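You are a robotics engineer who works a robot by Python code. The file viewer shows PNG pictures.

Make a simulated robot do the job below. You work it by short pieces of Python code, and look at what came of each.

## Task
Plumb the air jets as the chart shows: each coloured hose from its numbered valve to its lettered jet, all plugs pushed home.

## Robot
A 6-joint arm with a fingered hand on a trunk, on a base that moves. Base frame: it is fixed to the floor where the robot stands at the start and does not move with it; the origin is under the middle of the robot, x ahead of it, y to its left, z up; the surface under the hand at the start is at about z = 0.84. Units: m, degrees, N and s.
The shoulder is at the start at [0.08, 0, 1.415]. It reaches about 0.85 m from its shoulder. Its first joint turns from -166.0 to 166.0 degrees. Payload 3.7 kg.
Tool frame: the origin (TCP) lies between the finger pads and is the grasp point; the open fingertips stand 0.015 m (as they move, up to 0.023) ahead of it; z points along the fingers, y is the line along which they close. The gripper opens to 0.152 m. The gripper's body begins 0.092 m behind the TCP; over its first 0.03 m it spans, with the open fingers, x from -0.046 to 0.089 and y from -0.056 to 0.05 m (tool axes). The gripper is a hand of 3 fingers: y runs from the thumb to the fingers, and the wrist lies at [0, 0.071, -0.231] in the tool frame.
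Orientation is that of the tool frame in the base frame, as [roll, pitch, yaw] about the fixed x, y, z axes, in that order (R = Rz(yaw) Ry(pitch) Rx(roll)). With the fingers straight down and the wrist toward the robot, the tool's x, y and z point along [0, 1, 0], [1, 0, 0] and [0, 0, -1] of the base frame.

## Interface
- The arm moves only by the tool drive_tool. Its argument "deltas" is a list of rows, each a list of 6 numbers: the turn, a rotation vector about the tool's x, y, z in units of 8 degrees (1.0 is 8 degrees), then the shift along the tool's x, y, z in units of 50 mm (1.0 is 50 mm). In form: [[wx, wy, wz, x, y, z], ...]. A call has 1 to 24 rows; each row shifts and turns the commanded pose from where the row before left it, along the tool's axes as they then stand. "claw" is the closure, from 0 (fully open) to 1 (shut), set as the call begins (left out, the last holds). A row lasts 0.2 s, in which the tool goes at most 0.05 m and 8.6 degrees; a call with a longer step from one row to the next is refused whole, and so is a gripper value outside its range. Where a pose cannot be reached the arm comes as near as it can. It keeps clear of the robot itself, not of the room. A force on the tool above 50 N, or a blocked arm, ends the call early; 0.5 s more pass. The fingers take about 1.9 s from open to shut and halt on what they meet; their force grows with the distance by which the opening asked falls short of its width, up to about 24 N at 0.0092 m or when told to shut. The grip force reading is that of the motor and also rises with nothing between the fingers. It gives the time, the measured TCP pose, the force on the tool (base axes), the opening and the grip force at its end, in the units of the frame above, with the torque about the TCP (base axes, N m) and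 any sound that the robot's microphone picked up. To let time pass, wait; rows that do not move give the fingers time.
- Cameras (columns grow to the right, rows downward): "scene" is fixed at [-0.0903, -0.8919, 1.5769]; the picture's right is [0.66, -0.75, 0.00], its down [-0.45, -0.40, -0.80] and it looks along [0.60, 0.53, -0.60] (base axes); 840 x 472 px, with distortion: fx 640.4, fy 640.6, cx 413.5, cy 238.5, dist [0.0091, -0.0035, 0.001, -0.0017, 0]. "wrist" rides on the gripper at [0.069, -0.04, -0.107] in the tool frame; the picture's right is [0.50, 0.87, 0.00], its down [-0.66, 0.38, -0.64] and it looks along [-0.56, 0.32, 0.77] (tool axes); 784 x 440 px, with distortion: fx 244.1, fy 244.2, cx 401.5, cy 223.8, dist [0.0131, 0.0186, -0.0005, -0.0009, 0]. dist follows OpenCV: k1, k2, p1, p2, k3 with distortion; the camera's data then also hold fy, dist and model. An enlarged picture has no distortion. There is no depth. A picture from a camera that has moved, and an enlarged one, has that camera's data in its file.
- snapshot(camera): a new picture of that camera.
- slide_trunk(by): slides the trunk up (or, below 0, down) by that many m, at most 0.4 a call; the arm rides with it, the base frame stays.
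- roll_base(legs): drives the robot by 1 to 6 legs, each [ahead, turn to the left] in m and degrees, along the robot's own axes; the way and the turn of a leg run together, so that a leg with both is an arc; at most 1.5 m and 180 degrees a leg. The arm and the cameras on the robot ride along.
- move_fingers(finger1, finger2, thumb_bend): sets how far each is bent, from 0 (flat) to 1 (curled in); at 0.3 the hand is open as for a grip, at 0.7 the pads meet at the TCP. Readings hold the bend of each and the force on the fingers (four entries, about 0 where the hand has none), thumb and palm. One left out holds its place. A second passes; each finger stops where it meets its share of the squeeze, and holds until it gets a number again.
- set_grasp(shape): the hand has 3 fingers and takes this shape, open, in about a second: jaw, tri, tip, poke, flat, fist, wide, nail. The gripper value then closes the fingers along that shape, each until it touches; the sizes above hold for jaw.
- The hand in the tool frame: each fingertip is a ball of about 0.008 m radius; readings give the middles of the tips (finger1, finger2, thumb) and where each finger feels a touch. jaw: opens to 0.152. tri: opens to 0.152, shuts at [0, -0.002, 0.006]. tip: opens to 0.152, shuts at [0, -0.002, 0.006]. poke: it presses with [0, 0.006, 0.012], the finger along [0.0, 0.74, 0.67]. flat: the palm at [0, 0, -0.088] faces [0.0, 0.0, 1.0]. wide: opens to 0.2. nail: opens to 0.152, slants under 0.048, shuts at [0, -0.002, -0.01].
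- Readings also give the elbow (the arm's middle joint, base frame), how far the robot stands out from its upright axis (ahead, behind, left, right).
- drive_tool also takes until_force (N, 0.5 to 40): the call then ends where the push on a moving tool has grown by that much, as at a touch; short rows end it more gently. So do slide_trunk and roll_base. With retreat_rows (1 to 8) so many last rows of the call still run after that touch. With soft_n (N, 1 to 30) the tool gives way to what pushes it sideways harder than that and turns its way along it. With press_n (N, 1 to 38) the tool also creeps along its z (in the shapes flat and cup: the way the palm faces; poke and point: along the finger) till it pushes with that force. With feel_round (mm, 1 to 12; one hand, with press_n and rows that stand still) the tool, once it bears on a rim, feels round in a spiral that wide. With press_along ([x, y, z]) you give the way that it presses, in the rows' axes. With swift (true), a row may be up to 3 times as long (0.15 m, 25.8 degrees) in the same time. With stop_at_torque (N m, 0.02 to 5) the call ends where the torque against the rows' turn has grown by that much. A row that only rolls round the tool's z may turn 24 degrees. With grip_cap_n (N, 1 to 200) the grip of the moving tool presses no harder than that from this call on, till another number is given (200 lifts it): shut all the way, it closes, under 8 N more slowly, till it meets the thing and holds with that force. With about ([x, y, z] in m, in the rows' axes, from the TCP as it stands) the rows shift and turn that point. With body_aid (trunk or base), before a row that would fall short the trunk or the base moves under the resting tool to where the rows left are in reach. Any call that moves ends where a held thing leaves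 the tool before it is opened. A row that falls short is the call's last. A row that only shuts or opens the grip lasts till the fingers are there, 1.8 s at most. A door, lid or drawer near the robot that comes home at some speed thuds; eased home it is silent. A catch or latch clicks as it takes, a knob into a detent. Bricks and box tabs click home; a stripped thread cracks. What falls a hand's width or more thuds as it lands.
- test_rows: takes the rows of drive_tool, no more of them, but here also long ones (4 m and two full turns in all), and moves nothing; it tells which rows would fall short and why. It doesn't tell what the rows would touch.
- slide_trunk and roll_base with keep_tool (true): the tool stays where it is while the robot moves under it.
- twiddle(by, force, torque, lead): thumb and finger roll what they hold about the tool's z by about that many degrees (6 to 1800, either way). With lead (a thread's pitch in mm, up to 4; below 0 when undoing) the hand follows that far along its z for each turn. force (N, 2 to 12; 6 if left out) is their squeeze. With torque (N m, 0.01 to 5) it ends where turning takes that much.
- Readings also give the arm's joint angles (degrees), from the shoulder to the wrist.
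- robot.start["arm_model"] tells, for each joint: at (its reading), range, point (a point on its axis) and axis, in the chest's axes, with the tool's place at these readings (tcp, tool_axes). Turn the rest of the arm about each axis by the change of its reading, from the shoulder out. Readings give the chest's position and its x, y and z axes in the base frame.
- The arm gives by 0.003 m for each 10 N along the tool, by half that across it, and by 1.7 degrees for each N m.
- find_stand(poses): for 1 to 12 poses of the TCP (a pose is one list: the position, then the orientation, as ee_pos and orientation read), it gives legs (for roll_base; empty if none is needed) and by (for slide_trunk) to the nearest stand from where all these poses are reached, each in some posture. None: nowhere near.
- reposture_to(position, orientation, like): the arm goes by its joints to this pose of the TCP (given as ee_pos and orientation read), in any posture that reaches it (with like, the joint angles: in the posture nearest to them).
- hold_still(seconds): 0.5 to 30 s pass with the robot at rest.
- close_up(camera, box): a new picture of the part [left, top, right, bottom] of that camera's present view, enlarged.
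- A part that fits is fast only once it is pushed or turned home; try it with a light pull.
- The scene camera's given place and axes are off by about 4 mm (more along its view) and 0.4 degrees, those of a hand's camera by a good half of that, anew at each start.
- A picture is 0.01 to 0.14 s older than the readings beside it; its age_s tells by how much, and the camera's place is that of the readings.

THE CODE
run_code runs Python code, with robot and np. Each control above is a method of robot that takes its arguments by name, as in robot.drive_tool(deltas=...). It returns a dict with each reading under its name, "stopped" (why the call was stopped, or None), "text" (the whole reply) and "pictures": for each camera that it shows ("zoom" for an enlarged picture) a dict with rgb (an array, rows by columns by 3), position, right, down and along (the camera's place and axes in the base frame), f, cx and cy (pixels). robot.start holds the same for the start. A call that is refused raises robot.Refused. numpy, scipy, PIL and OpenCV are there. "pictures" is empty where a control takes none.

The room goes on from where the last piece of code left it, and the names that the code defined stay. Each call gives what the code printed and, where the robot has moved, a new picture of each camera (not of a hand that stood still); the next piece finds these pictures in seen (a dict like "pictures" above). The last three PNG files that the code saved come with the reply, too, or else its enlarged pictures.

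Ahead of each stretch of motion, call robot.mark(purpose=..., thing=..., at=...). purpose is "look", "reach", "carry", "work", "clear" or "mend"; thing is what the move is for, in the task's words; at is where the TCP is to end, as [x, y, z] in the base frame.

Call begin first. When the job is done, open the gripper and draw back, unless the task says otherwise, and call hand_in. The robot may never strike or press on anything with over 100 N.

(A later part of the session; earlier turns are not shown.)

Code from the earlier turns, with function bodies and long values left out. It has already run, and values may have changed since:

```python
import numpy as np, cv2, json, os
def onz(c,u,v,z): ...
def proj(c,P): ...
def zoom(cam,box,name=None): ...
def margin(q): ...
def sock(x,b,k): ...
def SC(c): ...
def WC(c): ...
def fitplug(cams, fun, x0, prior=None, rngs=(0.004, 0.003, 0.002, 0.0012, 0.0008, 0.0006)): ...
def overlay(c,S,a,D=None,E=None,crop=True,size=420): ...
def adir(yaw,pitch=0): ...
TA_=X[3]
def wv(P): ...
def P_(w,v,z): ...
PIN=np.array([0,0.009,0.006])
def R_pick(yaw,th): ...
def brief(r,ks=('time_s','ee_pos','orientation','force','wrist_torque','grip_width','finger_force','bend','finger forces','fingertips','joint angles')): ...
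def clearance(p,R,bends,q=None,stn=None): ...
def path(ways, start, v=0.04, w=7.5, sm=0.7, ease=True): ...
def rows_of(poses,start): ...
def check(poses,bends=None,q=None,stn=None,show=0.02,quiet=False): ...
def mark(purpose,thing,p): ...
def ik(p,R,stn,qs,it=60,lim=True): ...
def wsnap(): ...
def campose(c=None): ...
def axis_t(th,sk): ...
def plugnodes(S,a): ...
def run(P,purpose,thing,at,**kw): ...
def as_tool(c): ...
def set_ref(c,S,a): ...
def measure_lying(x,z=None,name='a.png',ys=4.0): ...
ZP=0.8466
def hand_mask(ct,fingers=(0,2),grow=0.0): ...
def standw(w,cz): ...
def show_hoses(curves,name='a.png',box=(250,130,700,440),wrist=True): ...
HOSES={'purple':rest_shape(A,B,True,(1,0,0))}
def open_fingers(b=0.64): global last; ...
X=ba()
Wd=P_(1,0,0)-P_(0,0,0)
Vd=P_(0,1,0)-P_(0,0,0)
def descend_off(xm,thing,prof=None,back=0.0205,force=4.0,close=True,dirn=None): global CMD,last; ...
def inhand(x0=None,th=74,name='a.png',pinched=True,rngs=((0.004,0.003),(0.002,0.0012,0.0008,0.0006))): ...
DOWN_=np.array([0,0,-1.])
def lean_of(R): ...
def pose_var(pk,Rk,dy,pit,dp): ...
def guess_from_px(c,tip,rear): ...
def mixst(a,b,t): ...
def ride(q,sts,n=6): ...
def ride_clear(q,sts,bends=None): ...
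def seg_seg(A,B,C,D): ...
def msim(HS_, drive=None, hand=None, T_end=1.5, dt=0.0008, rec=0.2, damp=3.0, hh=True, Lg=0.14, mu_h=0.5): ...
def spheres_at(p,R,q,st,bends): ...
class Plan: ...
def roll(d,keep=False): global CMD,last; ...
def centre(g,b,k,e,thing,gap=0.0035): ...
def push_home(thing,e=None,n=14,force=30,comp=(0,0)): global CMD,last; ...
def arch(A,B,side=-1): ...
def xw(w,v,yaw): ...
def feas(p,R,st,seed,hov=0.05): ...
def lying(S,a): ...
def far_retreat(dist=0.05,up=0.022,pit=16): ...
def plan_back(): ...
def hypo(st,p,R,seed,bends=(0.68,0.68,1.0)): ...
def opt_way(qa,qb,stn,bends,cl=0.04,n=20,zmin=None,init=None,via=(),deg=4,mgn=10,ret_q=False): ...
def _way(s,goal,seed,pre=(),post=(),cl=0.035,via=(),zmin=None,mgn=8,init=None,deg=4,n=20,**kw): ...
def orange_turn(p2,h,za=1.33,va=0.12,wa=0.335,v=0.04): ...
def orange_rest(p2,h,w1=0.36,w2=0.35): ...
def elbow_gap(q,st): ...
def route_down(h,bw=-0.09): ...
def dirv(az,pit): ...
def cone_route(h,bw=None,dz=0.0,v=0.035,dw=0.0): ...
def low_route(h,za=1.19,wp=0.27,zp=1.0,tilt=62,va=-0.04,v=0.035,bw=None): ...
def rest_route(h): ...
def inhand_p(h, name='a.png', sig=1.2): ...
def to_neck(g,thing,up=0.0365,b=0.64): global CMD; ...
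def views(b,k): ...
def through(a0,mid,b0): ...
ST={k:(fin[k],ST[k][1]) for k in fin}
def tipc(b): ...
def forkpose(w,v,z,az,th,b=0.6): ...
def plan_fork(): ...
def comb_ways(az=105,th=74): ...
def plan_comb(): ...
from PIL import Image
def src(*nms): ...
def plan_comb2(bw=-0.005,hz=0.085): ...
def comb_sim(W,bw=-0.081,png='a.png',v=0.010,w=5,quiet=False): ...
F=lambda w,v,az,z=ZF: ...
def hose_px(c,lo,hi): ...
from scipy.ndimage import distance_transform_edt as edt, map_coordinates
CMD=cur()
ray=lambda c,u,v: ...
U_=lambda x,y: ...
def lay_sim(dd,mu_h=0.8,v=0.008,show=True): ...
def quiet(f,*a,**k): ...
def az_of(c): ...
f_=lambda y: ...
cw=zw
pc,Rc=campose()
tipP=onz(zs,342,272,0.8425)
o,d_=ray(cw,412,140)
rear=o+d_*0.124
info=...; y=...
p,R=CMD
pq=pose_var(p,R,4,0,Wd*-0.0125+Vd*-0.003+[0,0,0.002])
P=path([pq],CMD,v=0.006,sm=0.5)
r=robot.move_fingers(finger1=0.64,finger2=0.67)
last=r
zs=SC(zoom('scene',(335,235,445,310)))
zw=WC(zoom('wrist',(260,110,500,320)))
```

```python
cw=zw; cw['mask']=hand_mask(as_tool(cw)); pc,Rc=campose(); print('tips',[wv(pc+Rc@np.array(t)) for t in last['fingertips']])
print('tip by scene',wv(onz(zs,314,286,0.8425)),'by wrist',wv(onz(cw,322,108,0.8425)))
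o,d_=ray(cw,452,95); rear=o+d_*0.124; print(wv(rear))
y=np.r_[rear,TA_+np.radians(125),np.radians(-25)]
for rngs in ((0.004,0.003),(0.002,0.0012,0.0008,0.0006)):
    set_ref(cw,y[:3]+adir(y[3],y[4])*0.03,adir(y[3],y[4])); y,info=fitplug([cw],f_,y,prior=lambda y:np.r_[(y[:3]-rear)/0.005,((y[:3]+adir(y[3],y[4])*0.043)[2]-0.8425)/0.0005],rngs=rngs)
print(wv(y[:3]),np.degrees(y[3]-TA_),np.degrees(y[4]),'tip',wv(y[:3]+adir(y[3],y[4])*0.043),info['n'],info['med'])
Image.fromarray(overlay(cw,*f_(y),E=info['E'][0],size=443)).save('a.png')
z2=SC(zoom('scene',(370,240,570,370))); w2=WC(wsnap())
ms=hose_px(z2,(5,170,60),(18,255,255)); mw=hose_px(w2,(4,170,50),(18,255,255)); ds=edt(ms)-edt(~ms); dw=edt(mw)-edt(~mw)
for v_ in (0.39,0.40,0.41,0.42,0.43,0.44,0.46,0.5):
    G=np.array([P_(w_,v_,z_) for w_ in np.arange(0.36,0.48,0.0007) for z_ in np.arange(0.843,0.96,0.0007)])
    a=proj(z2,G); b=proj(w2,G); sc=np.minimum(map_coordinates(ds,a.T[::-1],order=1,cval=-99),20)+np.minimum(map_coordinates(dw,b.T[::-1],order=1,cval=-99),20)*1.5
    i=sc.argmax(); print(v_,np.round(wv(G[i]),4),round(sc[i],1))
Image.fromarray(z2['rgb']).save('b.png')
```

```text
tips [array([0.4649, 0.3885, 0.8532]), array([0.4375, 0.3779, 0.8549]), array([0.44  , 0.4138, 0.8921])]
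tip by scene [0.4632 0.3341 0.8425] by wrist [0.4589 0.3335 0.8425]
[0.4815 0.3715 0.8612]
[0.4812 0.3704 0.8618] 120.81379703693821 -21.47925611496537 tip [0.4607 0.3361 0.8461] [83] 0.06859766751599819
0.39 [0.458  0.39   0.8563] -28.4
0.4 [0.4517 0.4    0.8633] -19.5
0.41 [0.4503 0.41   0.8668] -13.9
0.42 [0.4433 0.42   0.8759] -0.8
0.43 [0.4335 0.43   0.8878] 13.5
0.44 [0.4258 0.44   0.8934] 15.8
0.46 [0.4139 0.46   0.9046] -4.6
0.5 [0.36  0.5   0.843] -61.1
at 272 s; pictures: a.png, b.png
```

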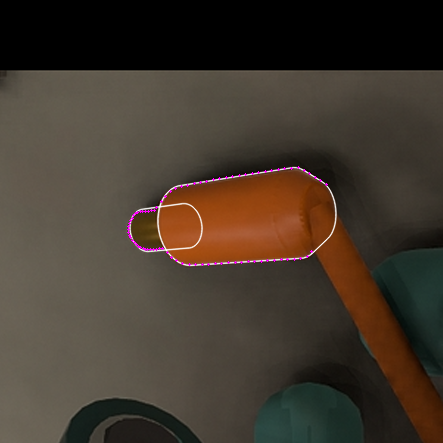

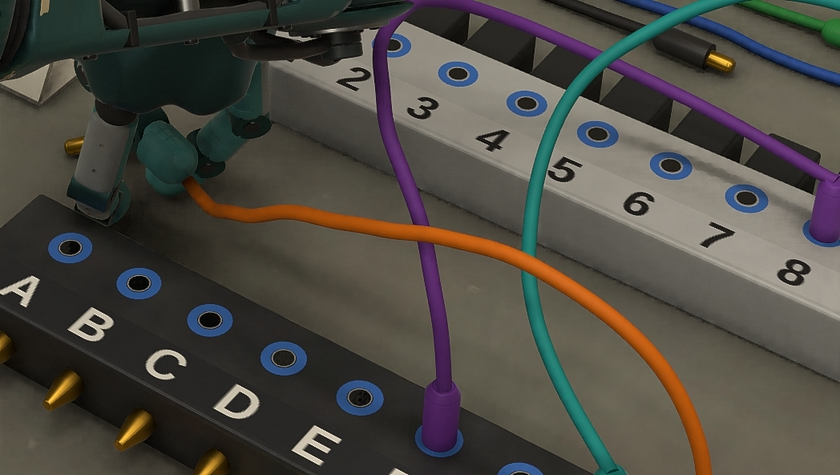

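```python
for b in (0.6,0.57): print(b,{k:(round(float(v[0]),4),v[1]) for k,v in clearance(pc,Rc,[b,0.67,1]).items() if v[0]<0.015})
r=robot.move_fingers(finger1=0.59); last=r; brief(r,('time_s','ee_pos','force','bend','finger forces','fingertips'))
zs=SC(zoom('scene',(335,235,445,310))); zw=WC(zoom('wrist',(260,90,520,320)))
Image.fromarray(np.vstack([zs['rgb'][:,:784],zw['rgb']])).save('a.png')
```

```text
0.6 {'table': (0.0042, 'f1.tip'), 'jets': (0.001, 'f2.1'), 'h_orange': (0.0015, 'f3.tip')}
0.57 {'table': (0.003, 'f1.tip'), 'jets': (0.001, 'f2.1'), 'h_orange': (0.0015, 'f3.tip')}
stopped: None | time_s 272.4 | ee_pos [0.4889, -0.3303, 0.8612] | force [-0.2, -0.2, 0.3] | bend [0.59, 0.67, 1.0] | finger forces [0.0, 0.0, 0.1, 0.0, 0.0, 0.0] | fingertips [[0.0263, 0.0148, 0.0061], [-0.0122, 0.0066, 0.0055], [-0.0001, 0.0288, -0.0396]]
   extra: {'mean force': [0.3, 0.55, -0.09]}
at 272 s; pictures: scene, wrist, a.png
```

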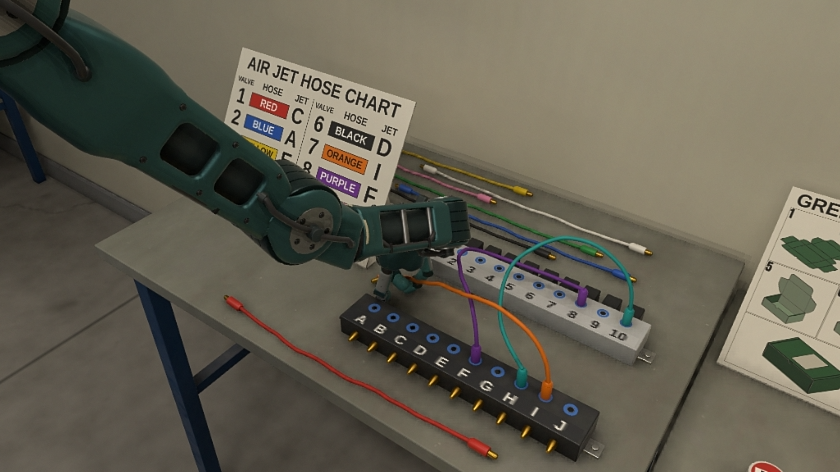

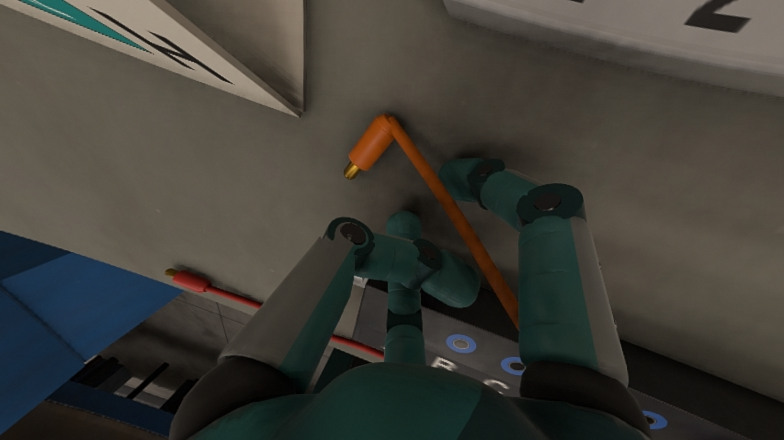

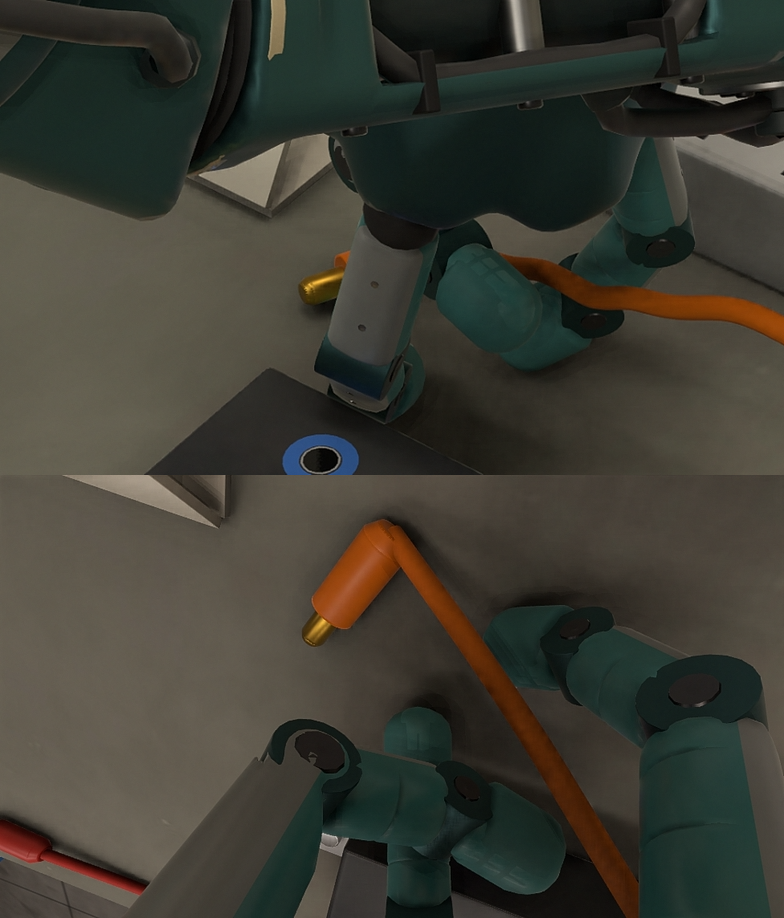

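```python
x0=guess_from_px(zw,(311,165),(385,52)); xm=measure_lying(x0,ys=15); print('rear',wv(xm[:3]-adir(xm[3])*0.03),'tip',wv(xm[:3]+adir(xm[3])*0.013),'tip by scene',wv(onz(zs,304,294,0.8455)))
for th in (74,85,95,105,115):
    row=[]
    for az in (110,120,130,140,150,160):
        x=xm.copy(); pk_=x[:3]-adir(x[3])*0.0185+[0,0,0.002]; R_=R_pick(TA_+np.radians(az),th); p_=pk_-R_@PIN; best=(-99,)
        for bw in (-0.081,-0.04,0.0,0.04,0.08,0.12,0.18,0.24):
            for cz in (1.464,):
                q,e=ik(p_,R_,standw(bw,cz),[12,25,0,55,55,-95,60],it=30,lim=False); m=min(margin(q),q[3]-16)
                if e<1e-3 and m>best[0]: best=(round(m),bw)
        row.append((az,)+best)
    print(th,row)
```

```text
plug [0.4642 0.3431 0.8486] yaw 154.0 shift mm [ 0.6 -1.1  2. ] [93] 0.066
rear [0.4912 0.3562 0.8486] tip [0.4525 0.3374 0.8486] tip by scene [0.4564 0.3362 0.8455]
74 [(110, 12, 0.0), (120, 8, 0.04), (130, 7, 0.04), (140, -3, 0.08), (150, -5, 0.08), (160, -5, 0.08)]
85 [(110, 19, 0.0), (120, 15, 0.0), (130, 13, 0.0), (140, 12, 0.0), (150, 0, 0.04), (160, -1, 0.04)]
95 [(110, 27, -0.04), (120, 22, -0.04), (130, 18, -0.04), (140, 13, -0.04), (150, 7, 0.0), (160, 5, 0.0)]
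105 [(110, 30, -0.04), (120, 26, -0.04), (130, 22, -0.04), (140, 19, -0.04), (150, 16, -0.04), (160, 14, -0.04)]
115 [(110, 34, -0.04), (120, 30, -0.04), (130, 27, -0.04), (140, 26, -0.081), (150, 28, -0.081), (160, 25, -0.081)]
at 273 s; pictures: a.png
```

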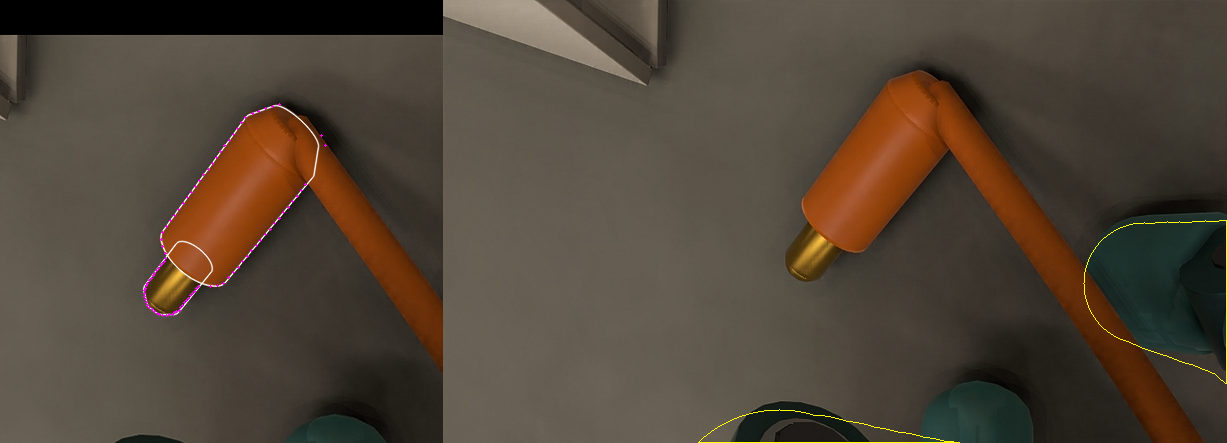

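```python
xm2=xm.copy(); xm2[:3]=onz(zw,*proj(zw,xm[:3])[0],ZP); xm2[:3]=0.5*(xm2[:3]+P_(0.4564,0.3362,ZP)-adir(xm[3])*0.0115); print(wv(xm2[:3]))
rear=xm2[:3]-adir(xm2[3])*0.03; Sx=wv(xm2[:3]); ax=wv(adir(xm2[3]))
z2=SC(zoom('scene',(370,240,570,370))); w2=WC(wsnap())
ms=hose_px(z2,(5,170,60),(18,255,255)); mw=hose_px(w2,(4,170,50),(18,255,255)); ds=edt(ms)-edt(~ms); dw=edt(mw)-edt(~mw); HP_=[]
for v_ in (0.40,0.41,0.42,0.43,0.44):
    G=np.array([P_(w_,v_,z_) for w_ in np.arange(0.36,0.49,0.0007) for z_ in np.arange(0.843,0.96,0.0007)])
    a=proj(z2,G); b=proj(w2,G); sc=np.minimum(map_coordinates(ds,a.T[::-1],order=1,cval=-99),20)+np.minimum(map_coordinates(dw,b.T[::-1],order=1,cval=-99),20)*1.5
    i=sc.argmax(); print(v_,np.round(wv(G[i]),4),round(sc[i],1)); HP_.append(wv(G[i]))
mid=np.array([[0.381,0.682,0.948],[0.381,0.625,0.977],[0.389,0.56,0.972],[0.411,0.495,0.942],HP_[3],HP_[1]])
Q0=through(plugnodes(wv(sock(X,0,8)),DOWN_),mid,plugnodes(Sx,ax)[::-1]); HOSES['orange']=Q0; ST['orange']=(Q0,(1,0))
show_hoses([(Q0,(0,255,255)),(HOSES['purple'],(255,255,0))],name='b.png',box=(350,230,600,400))
def pk_pose(c,az,th,dz=0.0):
    R_=R_pick(TA_+np.radians(az),th); return c+[0,0,dz]-R_@PIN,R_
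c1=xm2[:3]-adir(xm2[3])*0.011+[0,0,0.002]
for th in (105,112,120):
    for az in (145,154):
        pq=pk_pose(c1,az,th); print(th,az,end=' '); check([pq],bends=[.64,.64,1],q=np.array([12,25,0,55,55,-95,60.]),show=0.02)
for az in (55,65):
    for dw_ in (0,-0.012):
        c2=rear+Wd*dw_+adir(TA_+np.radians(az))*0.0115+[0,0,0.002]; print(az,dw_,end=' '); check([pk_pose(c2,az,74)],bends=[.64,.64,1],show=0.02)
```

```text
[0.465  0.3418 0.8466]
0.4 [0.4706 0.4    0.8794] 11.1
0.41 [0.4657 0.41   0.8864] 11.8
0.42 [0.4587 0.42   0.8927] 14.6
0.43 [0.4524 0.43   0.8983] 16.2
0.44 [0.4454 0.44   0.9053] -1.6
len 0.440
105 145 rows 1 ikerr 0.0210 margin 12 (0, [-8, 53, 14, 17, -72, 34]) max dq 40 end [-8, 53, 14, 17, -72, 34] {'table': (0.0015, 'f1.tip', 0), 'chart': (0.0016, 'f1.0', 0), 'chartfoot': (0.018, 'f1.tip', 0), 'h_orange': (0.005, 'f2.tip', 0)}
105 154 rows 1 ikerr 0.0644 margin 12 (0, [-8, 49, 14, 14, -79, 28]) max dq 41 end [-8, 49, 14, 14, -79, 28] {'table': (0.0015, 'f1.tip', 0), 'chart': (0.0031, 'f1.1', 0), 'chartfoot': (0.016, 'f1.tip', 0), 'h_orange': (0.0016, 'f2.1', 0)}
112 145 rows 1 ikerr 0.0000 margin 30 (0, [-11, 35, 37, 13, -85, 42]) max dq 42 end [-11, 35, 37, 13, -85, 42] {'table': (0.0016, 'f1.tip', 0), 'chart': (0.003, 'f1.1', 0), 'chartfoot': (0.0175, 'f1.tip', 0), 'h_orange': (0.005, 'f2.tip', 0)}
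112 154 rows 1 ikerr 0.0000 margin 27 (0, [-10, 34, 39, 10, -88, 34]) max dq 45 end [-10, 34, 39, 10, -88, 34] {'table': (0.0016, 'f1.tip', 0), 'chart': (0.0044, 'f1.1', 0), 'chartfoot': (0.0158, 'f1.tip', 0), 'h_orange': (0.0039, 'f2.1', 0)}
120 145 rows 1 ikerr 0.0000 margin 32 (0, [-14, 29, 47, 7, -83, 46]) max dq 48 end [-14, 29, 47, 7, -83, 46] {'table': (0.0017, 'f1.tip', 0), 'chart': (0.0038, 'f1.1', 0), 'chartfoot': (0.0168, 'f1.tip', 0), 'h_orange': (0.005, 'f2.tip', 0)}
120 154 rows 1 ikerr 0.0000 margin 30 (0, [-13, 27, 51, 6, -85, 37]) max dq 49 end [-13, 27, 51, 6, -85, 37] {'table': (0.0017, 'f1.tip', 0), 'chart': (0.0057, 'f1.1', 0), 'chartfoot': (0.0153, 'f1.tip', 0), 'h_orange': (0.0054, 'f1.tip', 0)}
55 0 rows 1 ikerr 0.0000 margin 34 (0, [5, 31, 36, 63, -54, 86]) max dq 23 end [5, 31, 36, 63, -54, 86] {'table': (0.0011, 'f1.tip', 0), 'valves': (0.0169, 'f1.1', 0), 'chart': (0.0145, 'f3.0', 0), 'h_orange': (-0.0015, 'f2.tip', 0)}
55 -0.012 rows 1 ikerr 0.0000 margin 42 (0, [5, 27, 44, 61, -55, 89]) max dq 21 end [5, 27, 44, 61, -55, 89] {'table': (0.0011, 'f1.tip', 0), 'chart': (0.0199, 'f3.0', 0), 'h_orange': (-0.0053, 'f2.tip', 0)}
65 0 rows 1 ikerr 0.0224 margin 12 (0, [6, 45, 14, 70, -57, 64]) max dq 25 end [6, 45, 14, 70, -57, 64] {'table': (0.0011, 'f1.tip', 0), 'valves': (0.0113, 'f1.1', 0), 'chart': (0.014, 'f3.0', 0), 'h_orange': (-0.0044, 'f2.tip', 0)}
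65 -0.012 rows 1 ikerr 0.0000 margin 29 (0, [6, 34, 31, 63, -62, 78]) max dq 15 end [6, 34, 31, 63, -62, 78] {'table': (0.0011, 'f1.tip', 0), 'h_orange': (-0.0065, 'f2.tip', 0)}
at 273 s; pictures: b.png
```

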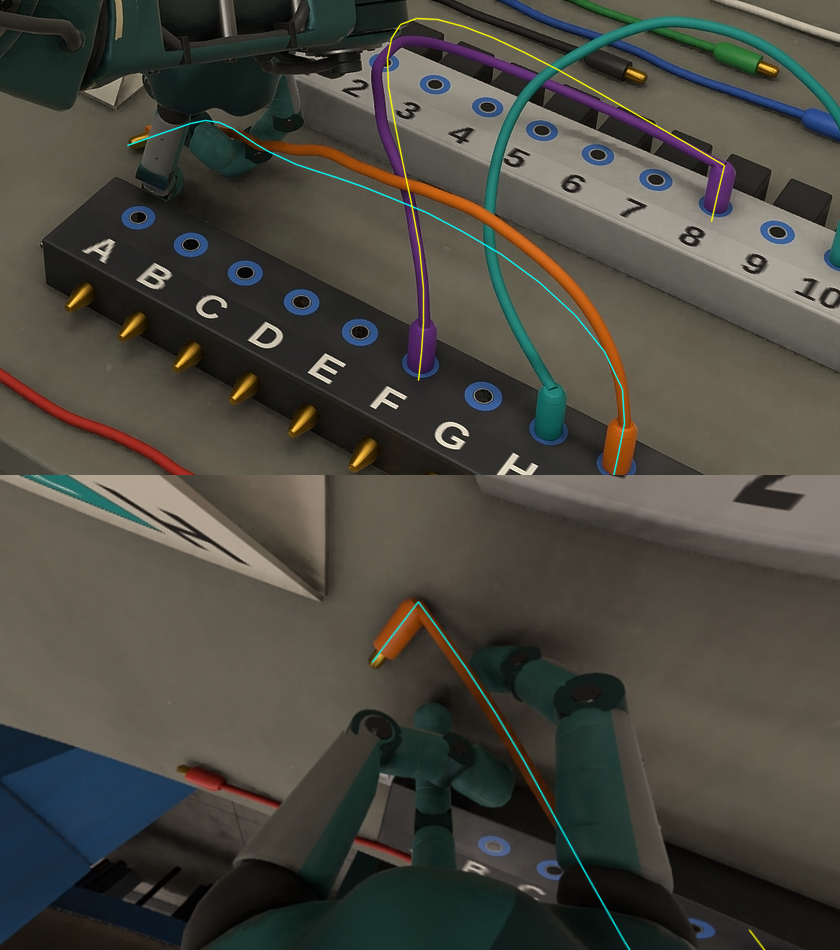

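```python
for th in (112,118):
    for az in (130,136,142):
        pq=pk_pose(c1,az,th); print(th,az,end=' '); check([pq],bends=[.645,.645,1],q=np.array([-5,25,0,55,25,-85,50.]),show=0.012)
pc,Rc=campose(); c0=CMD[0]+CMD[1]@PIN; print(wv(c0),lean_of(CMD[1])-180)
W=[pk_pose(c0+Wd*0.008,76,80,0.016),pk_pose(0.5*(c0+c1)+Wd*0.004,105,98,0.026),pk_pose(c1,138,115,0.02)]
P=path(W,CMD,v=0.02,w=7); check(P,bends=[0.59,0.67,1],show=0.015)
pl=Plan([0.59,0.67,1]); pl.arm(W,v=0.02,w=7); fin=pl.sim({k:ST[k] for k in ('purple','orange')}); print(az_of(fin['orange']),fin['orange'][-3])
```

```text
112 130 rows 1 ikerr 0.0000 margin 30 (0, [-11, 38, 32, 16, -79, 56]) max dq 23 end [-11, 38, 32, 16, -79, 56] {'table': (0.0015, 'f1.tip', 0), 'chart': (0.0021, 'f1.0', 0), 'h_orange': (0.0027, 'f1.tip', 0)}
112 136 rows 1 ikerr 0.0000 margin 32 (0, [-11, 37, 34, 15, -82, 51]) max dq 21 end [-11, 37, 34, 15, -82, 51] {'table': (0.0015, 'f1.tip', 0), 'chart': (0.002, 'f1.0', 0), 'h_orange': (0.0035, 'f1.tip', 0)}
112 142 rows 1 ikerr 0.0000 margin 31 (0, [-11, 36, 36, 13, -84, 45]) max dq 19 end [-11, 36, 36, 13, -84, 45] {'table': (0.0015, 'f1.tip', 0), 'chart': (0.003, 'f1.1', 0), 'h_orange': (0.0039, 'f2.tip', 0)}
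118 130 rows 1 ikerr 0.0000 margin 36 (0, [-14, 34, 38, 11, -78, 60]) max dq 17 end [-14, 34, 38, 11, -78, 60] {'table': (0.0015, 'f1.tip', 0), 'chart': (0.0012, 'f1.0', 0), 'h_orange': (0.0027, 'f1.tip', 0)}
118 136 rows 1 ikerr 0.0000 margin 34 (0, [-13, 32, 42, 10, -81, 54]) max dq 15 end [-13, 32, 42, 10, -81, 54] {'table': (0.0015, 'f1.tip', 0), 'chart': (0.0026, 'f1.1', 0), 'h_orange': (0.0035, 'f2.tip', 0)}
118 142 rows 1 ikerr 0.0000 margin 32 (0, [-13, 31, 44, 9, -83, 48]) max dq 16 end [-13, 31, 44, 9, -83, 48] {'table': (0.0015, 'f1.tip', 0), 'chart': (0.0038, 'f1.1', 0), 'h_orange': (0.0039, 'f2.tip', 0)}
[0.4515 0.3866 0.8527] 74.71142959217224
rows 13 ikerr 0.0000 margin 26 (12, [-12, 31, 48, 12, -89, 52]) max dq 5 end [-12, 31, 48, 12, -89, 52] {'table': (0.0107, 'f1.tip', 0), 'jets': (0.0106, 'f2.1', 0), 'chart': (0.0049, 'f1.1', 12), 'h_orange': (-0.004, 'f1.tip', 2)}
rows 13 ikerr 0.0000 margin 26 (12, [-12, 31, 48, 12, -89, 52]) max dq 5 end [-12, 31, 48, 12, -89, 52] {'table': (0.0107, 'f1.tip', 0), 'jets': (0.0106, 'f2.1', 0), 'chart': (0.0049, 'f1.1', 12), 'h_orange': (-0.004, 'f1.tip', 2)}
  touches: {'purple/orange': (0.0, 4.6), 'orange/f3.tip': (0.0, 0.0)} T 3.1 
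155.75373900836107 [0.4918 0.3562 0.8463]
at 273 s; pictures: a.png
```

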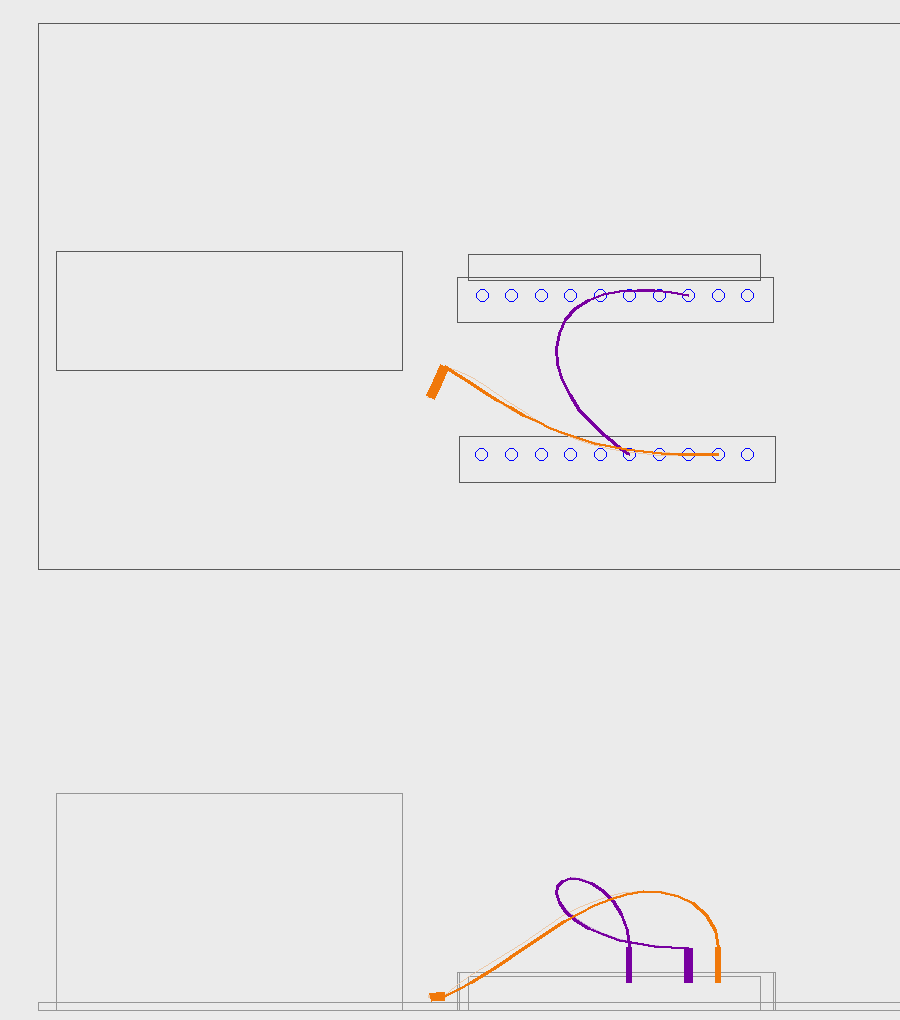

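```python
c1=xm2[:3]-adir(xm2[3])*0.0095+[0,0,0.002]
W=[pk_pose(c0+Wd*0.010,76,80,0.016),pk_pose(0.5*(c0+c1)+Wd*0.006+Vd*0.004,110,98,0.028),pk_pose(c1+Vd*0.003,150,117,0.022)]
P=path(W,CMD,v=0.025,w=8); check(P,bends=[0.59,0.67,1],show=0.015); check([pk_pose(c1,150,117)],bends=[.645,.645,1],q=np.array([-5,25,0,55,25,-85,50.]),show=0.012)
run(P,'reach','orange hose, loose plug',pk_pose(c1,150,117)[0])
xm=measure_lying(xm2)
```

```text
rows 13 ikerr 0.0000 margin 22 (11, [-11, 29, 54, 11, -93, 43]) max dq 5 end [-12, 27, 55, 8, -93, 41] {'table': (0.0113, 'f1.tip', 0), 'jets': (0.012, 'f2.1', 0), 'chart': (0.0077, 'f1.1', 12), 'h_orange': (-0.0022, 'f1.tip', 2)}
rows 1 ikerr 0.0000 margin 29 (0, [-12, 29, 47, 9, -86, 40]) max dq 16 end [-12, 29, 47, 9, -86, 40] {'table': (0.0015, 'f1.tip', 0), 'chart': (0.0056, 'f1.1', 0), 'h_orange': (0.0041, 'f2.tip', 0)}
  err mm [-0.3  0.5  1.7] deg [0.22 0.01 0.2 ]
stopped: None | time_s 275.7 | ee_pos [0.4968, -0.2936, 0.8736] | force [0.3, 0.8, 0.8] | wrist_torque [-0.01, 0.01, 0.02] | bend [0.59, 0.67, 1.0] | finger forces [0.0, 0.0, 0.0, 0.0, 0.0, 0.0] | joint angles [-11.7, 27.0, 0.0, 56.2, 8.6, -93.1, 40.4] | chest position [-0.0452, -0.4125, 1.464]
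   extra: {"joints allow a turn about the tool's z of": [120.0, -220.0]}
plug [0.4662 0.3431 0.8479] yaw 159.4 shift mm [ 1.3 -1.1  1.3] [98] 0.065
at 276 s; pictures: scene, wrist, a.png
```

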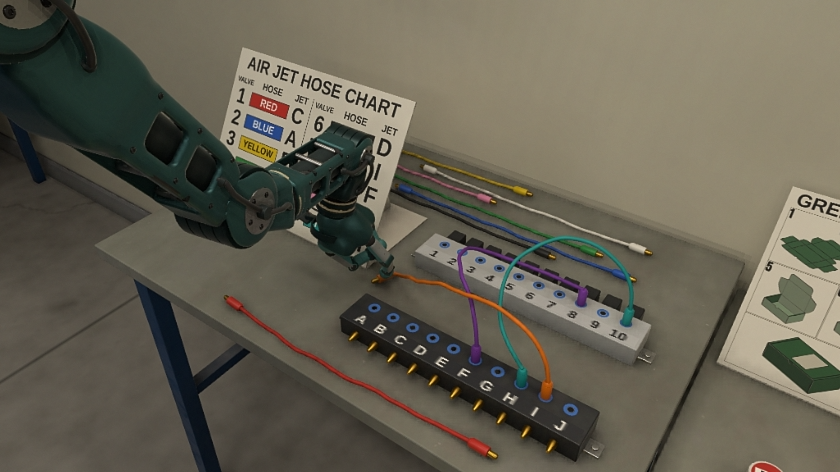

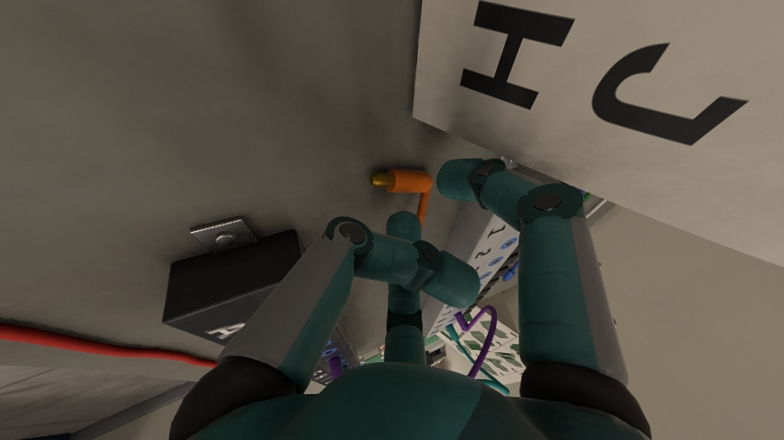

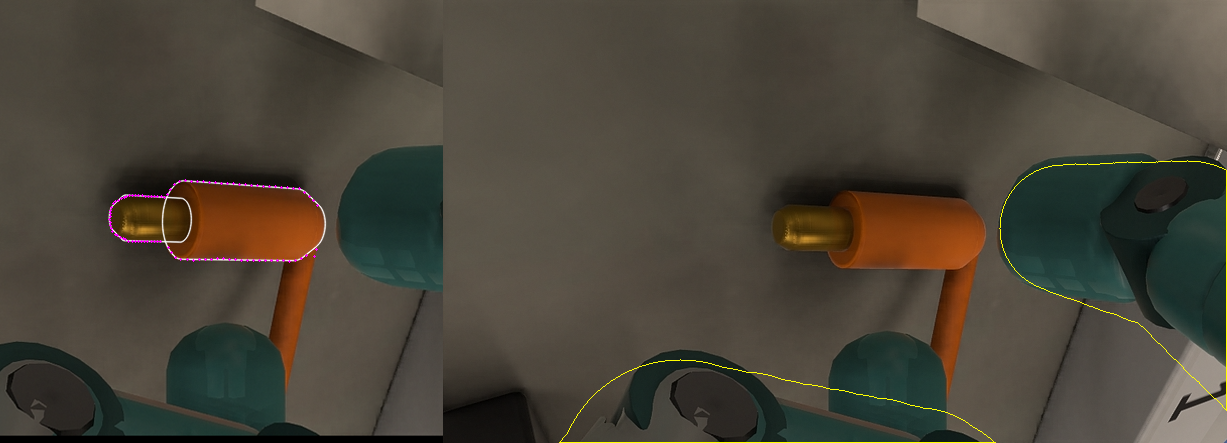

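```python
mark('reach','orange hose, loose plug',pk_pose(c1,150,117)[0]); open_fingers(0.645)
xq=xm.copy(); xq[2]=ZP
descend_off(xq,'orange hose, loose plug',back=0.011)
hT=inhand(np.r_[PIN+axis_t(117,9)*0.011,117,9],name='a.png')
```

```text
stopped: None | time_s 276.7 | ee_pos [0.4968, -0.2937, 0.8735] | force [-0.2, 0.1, 0.3] | bend [0.64, 0.64, 1.0] | finger forces [0.0, 0.0, 0.1, 0.0, 0.1, 0.0]
   extra: {'mean force': [0.17, -0.06, -0.24]}
delta mm [  3.3  -1.5 -24.4]
  err mm [ 0.9  1.3 10.1] deg [ 0.09 -0.04  0.2 ]
stopped: stopped in row 9: the force on the tool changed by as much as was asked; the commanded pose now lies on the row's line, as far along as the tool got | time_s 278.9 | ee_pos [0.5011, -0.291, 0.8535] | force [-0.5, 0.1, 2.0] | wrist_torque [-0.05, -0.02, -0.02] | bend [0.64, 0.64, 1.0] | finger forces [0.3, 1.5, 0.0, 0.0, 0.0, 0.0] | joint angles [-11.9, 30.0, 0.0, 45.9, 8.7, -85.8, 39.6] | chest position [-0.0442, -0.4117, 1.4637]
   extra: {'touch': [[0.0182, 0.0049, 0.0162], [-0.0185, 0.0047, 0.0159], None], "joints allow a turn about the tool's z of": [110.0, -50.0], 'stopped in row 9': "the force on the tool changed by as much as was asked; the commanded pose now lies on the row's line, as far along as the tool got"}
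  above pick height mm 2.9 lateral [ 0.1 -0.5]
stopped: None | time_s 280.2 | ee_pos [0.5001, -0.2917, 0.8516] | force [1.1, -0.6, 1.7] | bend [0.67, 0.7, 1.0] | finger forces [11.1, 10.5, 0.0, 0.0, 0.1, 0.0] | fingertips [[0.0127, 0.0084, 0.0041], [-0.01, 0.0053, 0.004], [-0.0006, 0.0288, -0.0428]]
   extra: {'mean force': [0.26, -0.14, 2.25], 'touch': [[0.008, 0.0066, 0.0064], [-0.0053, 0.0061, 0.0074], None]}
in hand: shoulder [ 0.0029 -0.0038  0.0034] theta 117.2 skew 5.5 pinch back 0.0128 x 0.0017 out 0.0036 [74] med 0.141 tipmid 0.0013
at 280 s; pictures: scene, wrist, a.png
```

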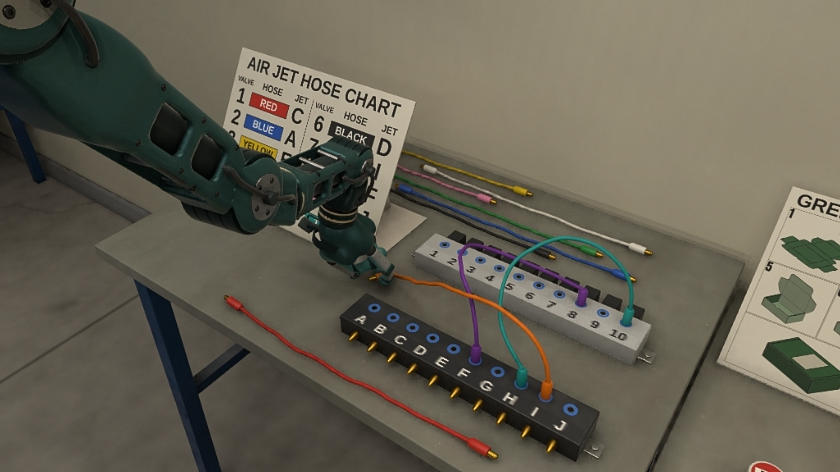

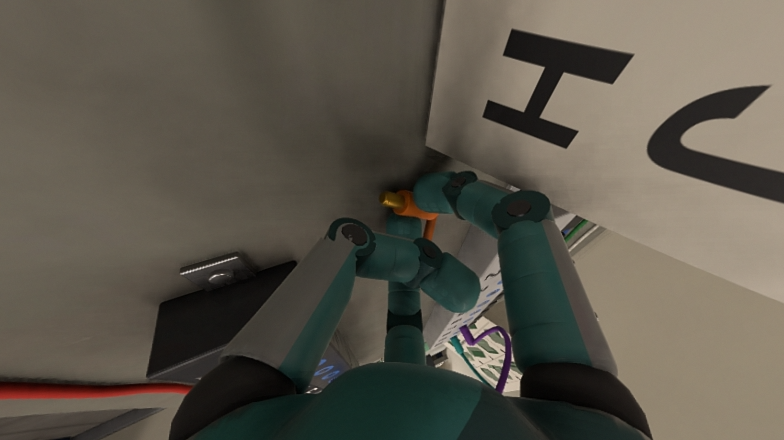

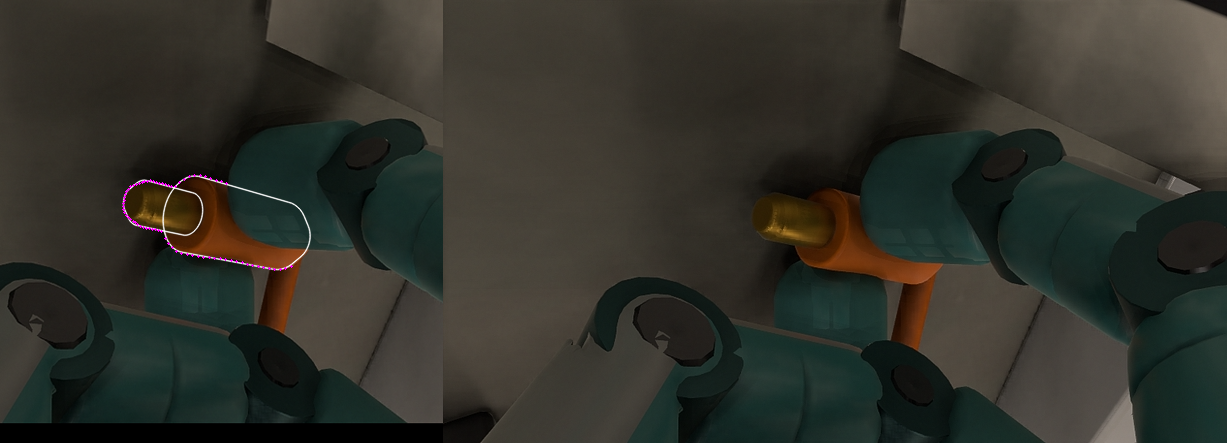

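```python
pc,Rc=campose(); aT=axis_t(hT[3],hT[4]); rT=hT[:3]-aT*0.03; r0=CMD[0]+CMD[1]@rT; rc=pc+Rc@rT; print(wv(r0),wv(rc))
def rp(az,th,dw,dv,dz):
    R_=R_pick(TA_+np.radians(az),th); return r0+Wd*dw+Vd*dv+[0,0,dz]-R_@rT,R_
W=[rp(140,112,-0.006,0.006,0.008),rp(110,97,-0.012,0.010,0.008),rp(80,82,-0.012,0.008,0.006),rp(55,74,-0.010,0.003,0.0015)]
P=path(W,CMD,v=0.02,w=7.5); check(P,bends=[0.67,0.69,1],show=0.02); check(P[-1:],bends=[0.64,0.64,1],show=0.02)
for pq in P: print(np.round(wv(pq[0]+pq[1]@rT),3),np.round(wv(pq[1]@aT),2),{k:round(float(v[0]),3) for k,v in clearance(*pq,[0.67,0.69,1]).items() if k in('chart','table')})
```

```text
[0.4918 0.3554 0.8467] [0.4919 0.3557 0.8471]
rows 16 ikerr 0.0232 margin 12 (6, [-4, 48, 14, 33, -75, 60]) max dq 10 end [5, 26, 50, 59, -58, 94] {'table': (0.006, 'f1.tip', 0), 'chart': (-0.0045, 'cam', 9), 'h_orange': (-0.0006, 'f2.tip', 0)}
rows 1 ikerr 0.0000 margin 48 (0, [5, 26, 50, 59, -58, 94]) max dq 54 end [5, 26, 50, 59, -58, 94] {'table': (0.0151, 'f1.tip', 0), 'h_orange': (0.0028, 'f1.tip', 0)}
[0.49  0.357 0.849] [-0.78 -0.62  0.03] {'table': 0.006, 'chart': 0.011}
[0.487 0.36  0.853] [-0.71 -0.69  0.08] {'table': 0.01, 'chart': 0.013}
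[0.485 0.362 0.854] [-0.63 -0.76  0.13] {'table': 0.013, 'chart': 0.014}
[0.484 0.364 0.855] [-0.54 -0.82  0.19] {'table': 0.015, 'chart': 0.015}
[0.483 0.365 0.855] [-0.44 -0.86  0.24] {'table': 0.016, 'chart': 0.019}
[0.481 0.365 0.855] [-0.34 -0.89  0.29] {'table': 0.017, 'chart': 0.024}
[0.48  0.366 0.855] [-0.23 -0.91  0.35] {'table': 0.017, 'chart': 0.015}
[0.48  0.366 0.854] [-0.13 -0.91  0.4 ] {'table': 0.018, 'chart': 0.008}
[0.48  0.365 0.854] [-0.02 -0.89  0.45] {'table': 0.019, 'chart': 0.001}
[0.48  0.365 0.853] [ 0.07 -0.87  0.5 ] {'table': 0.019, 'chart': -0.005}
[0.48  0.364 0.853] [ 0.17 -0.82  0.54] {'table': 0.02, 'chart': -0.0}
[0.48  0.363 0.852] [ 0.26 -0.77  0.58] {'table': 0.02, 'chart': 0.012}
[0.48  0.362 0.851] [ 0.34 -0.71  0.61] {'table': 0.019, 'chart': 0.026}
[0.481 0.361 0.85 ] [ 0.41 -0.65  0.64] {'table': 0.018, 'chart': 0.027}
[0.481 0.359 0.849] [ 0.46 -0.58  0.67] {'table': 0.018, 'chart': 0.027}
[0.482 0.358 0.848] [ 0.49 -0.54  0.68] {'table': 0.017, 'chart': 0.027}
at 280 s; pictures: none, as the robot has not moved
```

```python
W=[rp(140,114,-0.012,0.006,0.010),rp(112,102,-0.030,0.012,0.014),rp(85,84,-0.028,0.014,0.012),rp(66,76,-0.018,0.008,0.006),rp(55,74,-0.010,0.003,0.0015)]
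P=path(W,CMD,v=0.02,w=7.5); check(P,bends=[0.67,0.69,1],show=0.02)
print([ {k:round(float(v[0]),3) for k,v in clearance(*pq,[0.67,0.69,1]).items() if k in('chart','jets')} for pq in P]); print(robot.test_rows(deltas=rows_of(P,CMD))['text'])
```

```text
rows 16 ikerr 0.0000 margin 25 (2, [-10, 31, 49, 15, -90, 54]) max dq 5 end [5, 26, 50, 59, -58, 94] {'table': (0.0067, 'f1.tip', 0), 'chart': (0.0119, 'cam', 9), 'h_orange': (-0.0007, 'f1.tip', 0)}
[{'jets': 0.038, 'chart': 0.013}, {'jets': 0.034, 'chart': 0.018}, {'jets': 0.031, 'chart': 0.021}, {'jets': 0.029, 'chart': 0.024}, {'jets': 0.027, 'chart': 0.027}, {'jets': 0.026, 'chart': 0.032}, {'jets': 0.025, 'chart': 0.032}, {'jets': 0.026, 'chart': 0.024}, {'jets': 0.027, 'chart': 0.018}, {'jets': 0.028, 'chart': 0.012}, {'jets': 0.03, 'chart': 0.014}, {'jets': 0.031, 'chart': 0.022}, {'jets': 0.033, 'chart': 0.033}, {'jets': 0.035, 'chart': 0.034}, {'jets': 0.038, 'chart': 0.03}, {'jets': 0.041, 'chart': 0.027}]
every row is in reach
fingertips at the last pose, as now bent (base frame): [[0.532, -0.305, 0.865], [0.513, -0.292, 0.865], [0.505, -0.327, 0.904]]
at 280 s; pictures: scene, wrist
```

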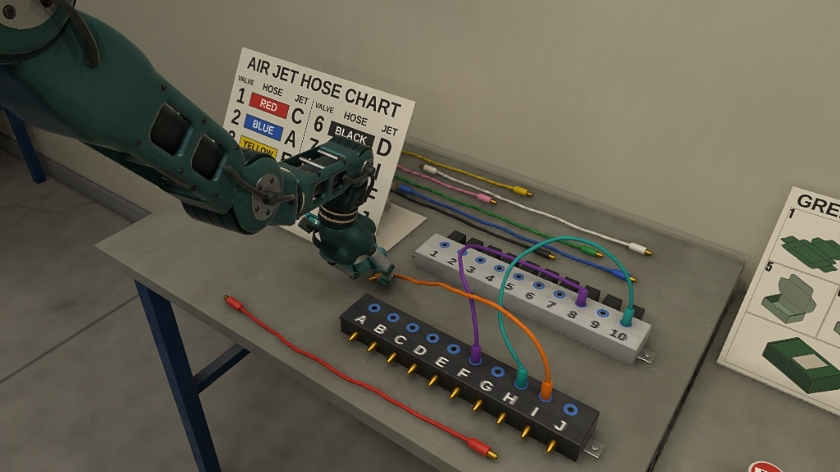

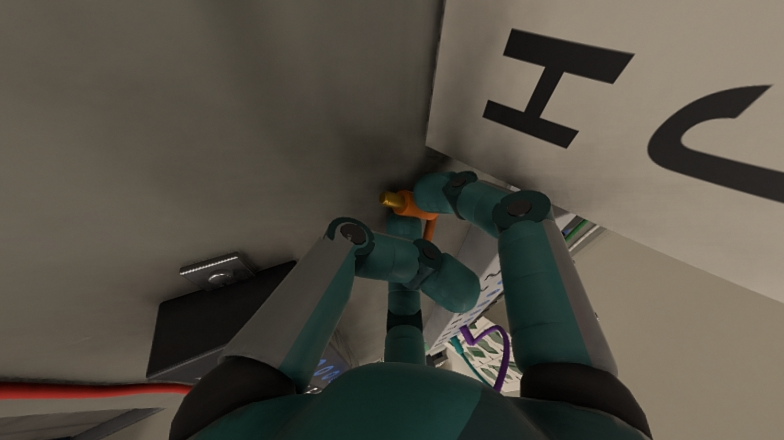

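```python
W[-1]=rp(58,74,-0.010,0.003,0.001); P=path(W,CMD,v=0.02,w=7.5)
run(P,'mend','orange hose, loose plug',P[-1][0])
open_fingers(0.645)
zw=WC(zoom('wrist',(280,110,520,300),'a.png'))
```

```text
err mm [ 0.3 -0.5  1.5] deg [ 0.09  0.18 -0.3 ]
stopped: None | time_s 283.8 | ee_pos [0.5239, -0.2921, 0.8719] | force [0.6, 0.2, -0.1] | wrist_torque [0.02, -0.01, 0.02] | bend [0.68, 0.7, 1.0] | finger forces [10.0, 10.1, 0.0, 0.0, 0.1, 0.0] | joint angles [5.6, 27.2, 0.0, 47.2, 59.4, -60.0, 90.8] | chest position [-0.0437, -0.4116, 1.4637]
   extra: {'touch': [[0.0078, 0.0063, 0.0054], [-0.0052, 0.0063, 0.0084], None], "joints allow a turn about the tool's z of": [50.0, -30.0]}
stopped: None | time_s 285.0 | ee_pos [0.5236, -0.2921, 0.8717] | force [-0.6, 0.2, -0.5] | bend [0.64, 0.64, 1.0] | finger forces [0.0, 0.0, 0.1, 0.0, 0.0, 0.0]
   extra: {'mean force': [-0.01, -0.02, 0.09]}
at 285 s; pictures: scene, wrist, a.png
```

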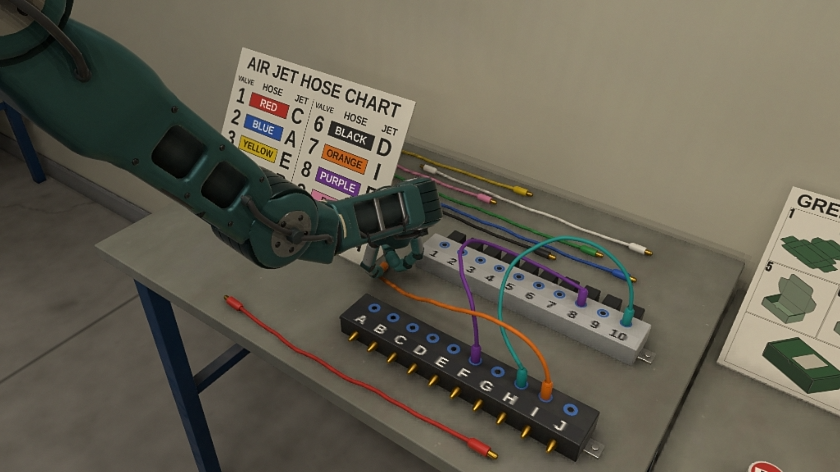

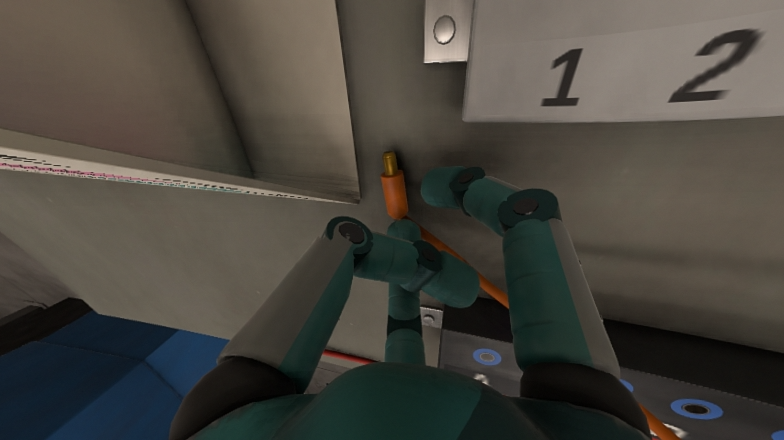

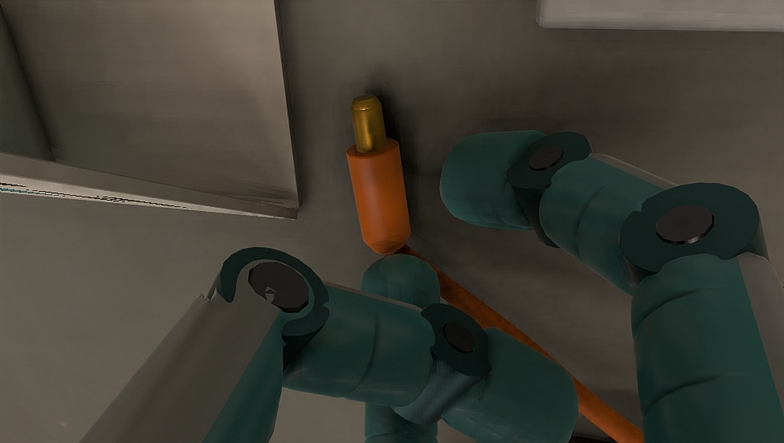

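```python
x0=guess_from_px(zw,(366,98),(386,248)); xm=measure_lying(x0,ys=15); print('rear',wv(xm[:3]-adir(xm[3])*0.03),'tip',wv(xm[:3]+adir(xm[3])*0.013))
z2=SC(zoom('scene',(350,240,550,370))); w2=WC(wsnap())
ms=hose_px(z2,(5,170,60),(18,255,255)); mw=hose_px(w2,(4,170,50),(18,255,255)); ds=edt(ms)-edt(~ms); dw=edt(mw)-edt(~mw); HP_=[]
for v_ in (0.35,0.36,0.38,0.39,0.40,0.46,0.48):
    G=np.array([P_(w_,v_,z_) for w_ in np.arange(0.36,0.49,0.0007) for z_ in np.arange(0.843,0.96,0.0007)])
    a=proj(z2,G); b=proj(w2,G); sc=np.minimum(map_coordinates(ds,a.T[::-1],order=1,cval=-99),20)+np.minimum(map_coordinates(dw,b.T[::-1],order=1,cval=-99),20)*1.5
    i=sc.argmax(); print(v_,np.round(wv(G[i]),4),round(sc[i],1)); HP_.append(wv(G[i]))
Image.fromarray(z2['rgb']).save('b.png')
```

```text
plug [0.5025 0.3295 0.8473] yaw 6.7 shift mm [ 0.8 -0.   0.7] [106] 0.053
rear [0.4727 0.333  0.8473] tip [0.5154 0.328  0.8473]
0.35 [0.4762 0.35   0.8745] -3.3
0.36 [0.4615 0.36   0.8577] 10.5
0.38 [0.4545 0.38   0.8626] 1.1
0.39 [0.4475 0.39   0.8703] 10.6
0.4 [0.4419 0.4    0.8752] 13.9
0.46 [0.4202 0.46   0.9067] -5.1
0.48 [0.4027 0.48   0.906 ] -18.2
at 285 s; pictures: a.png, b.png
```

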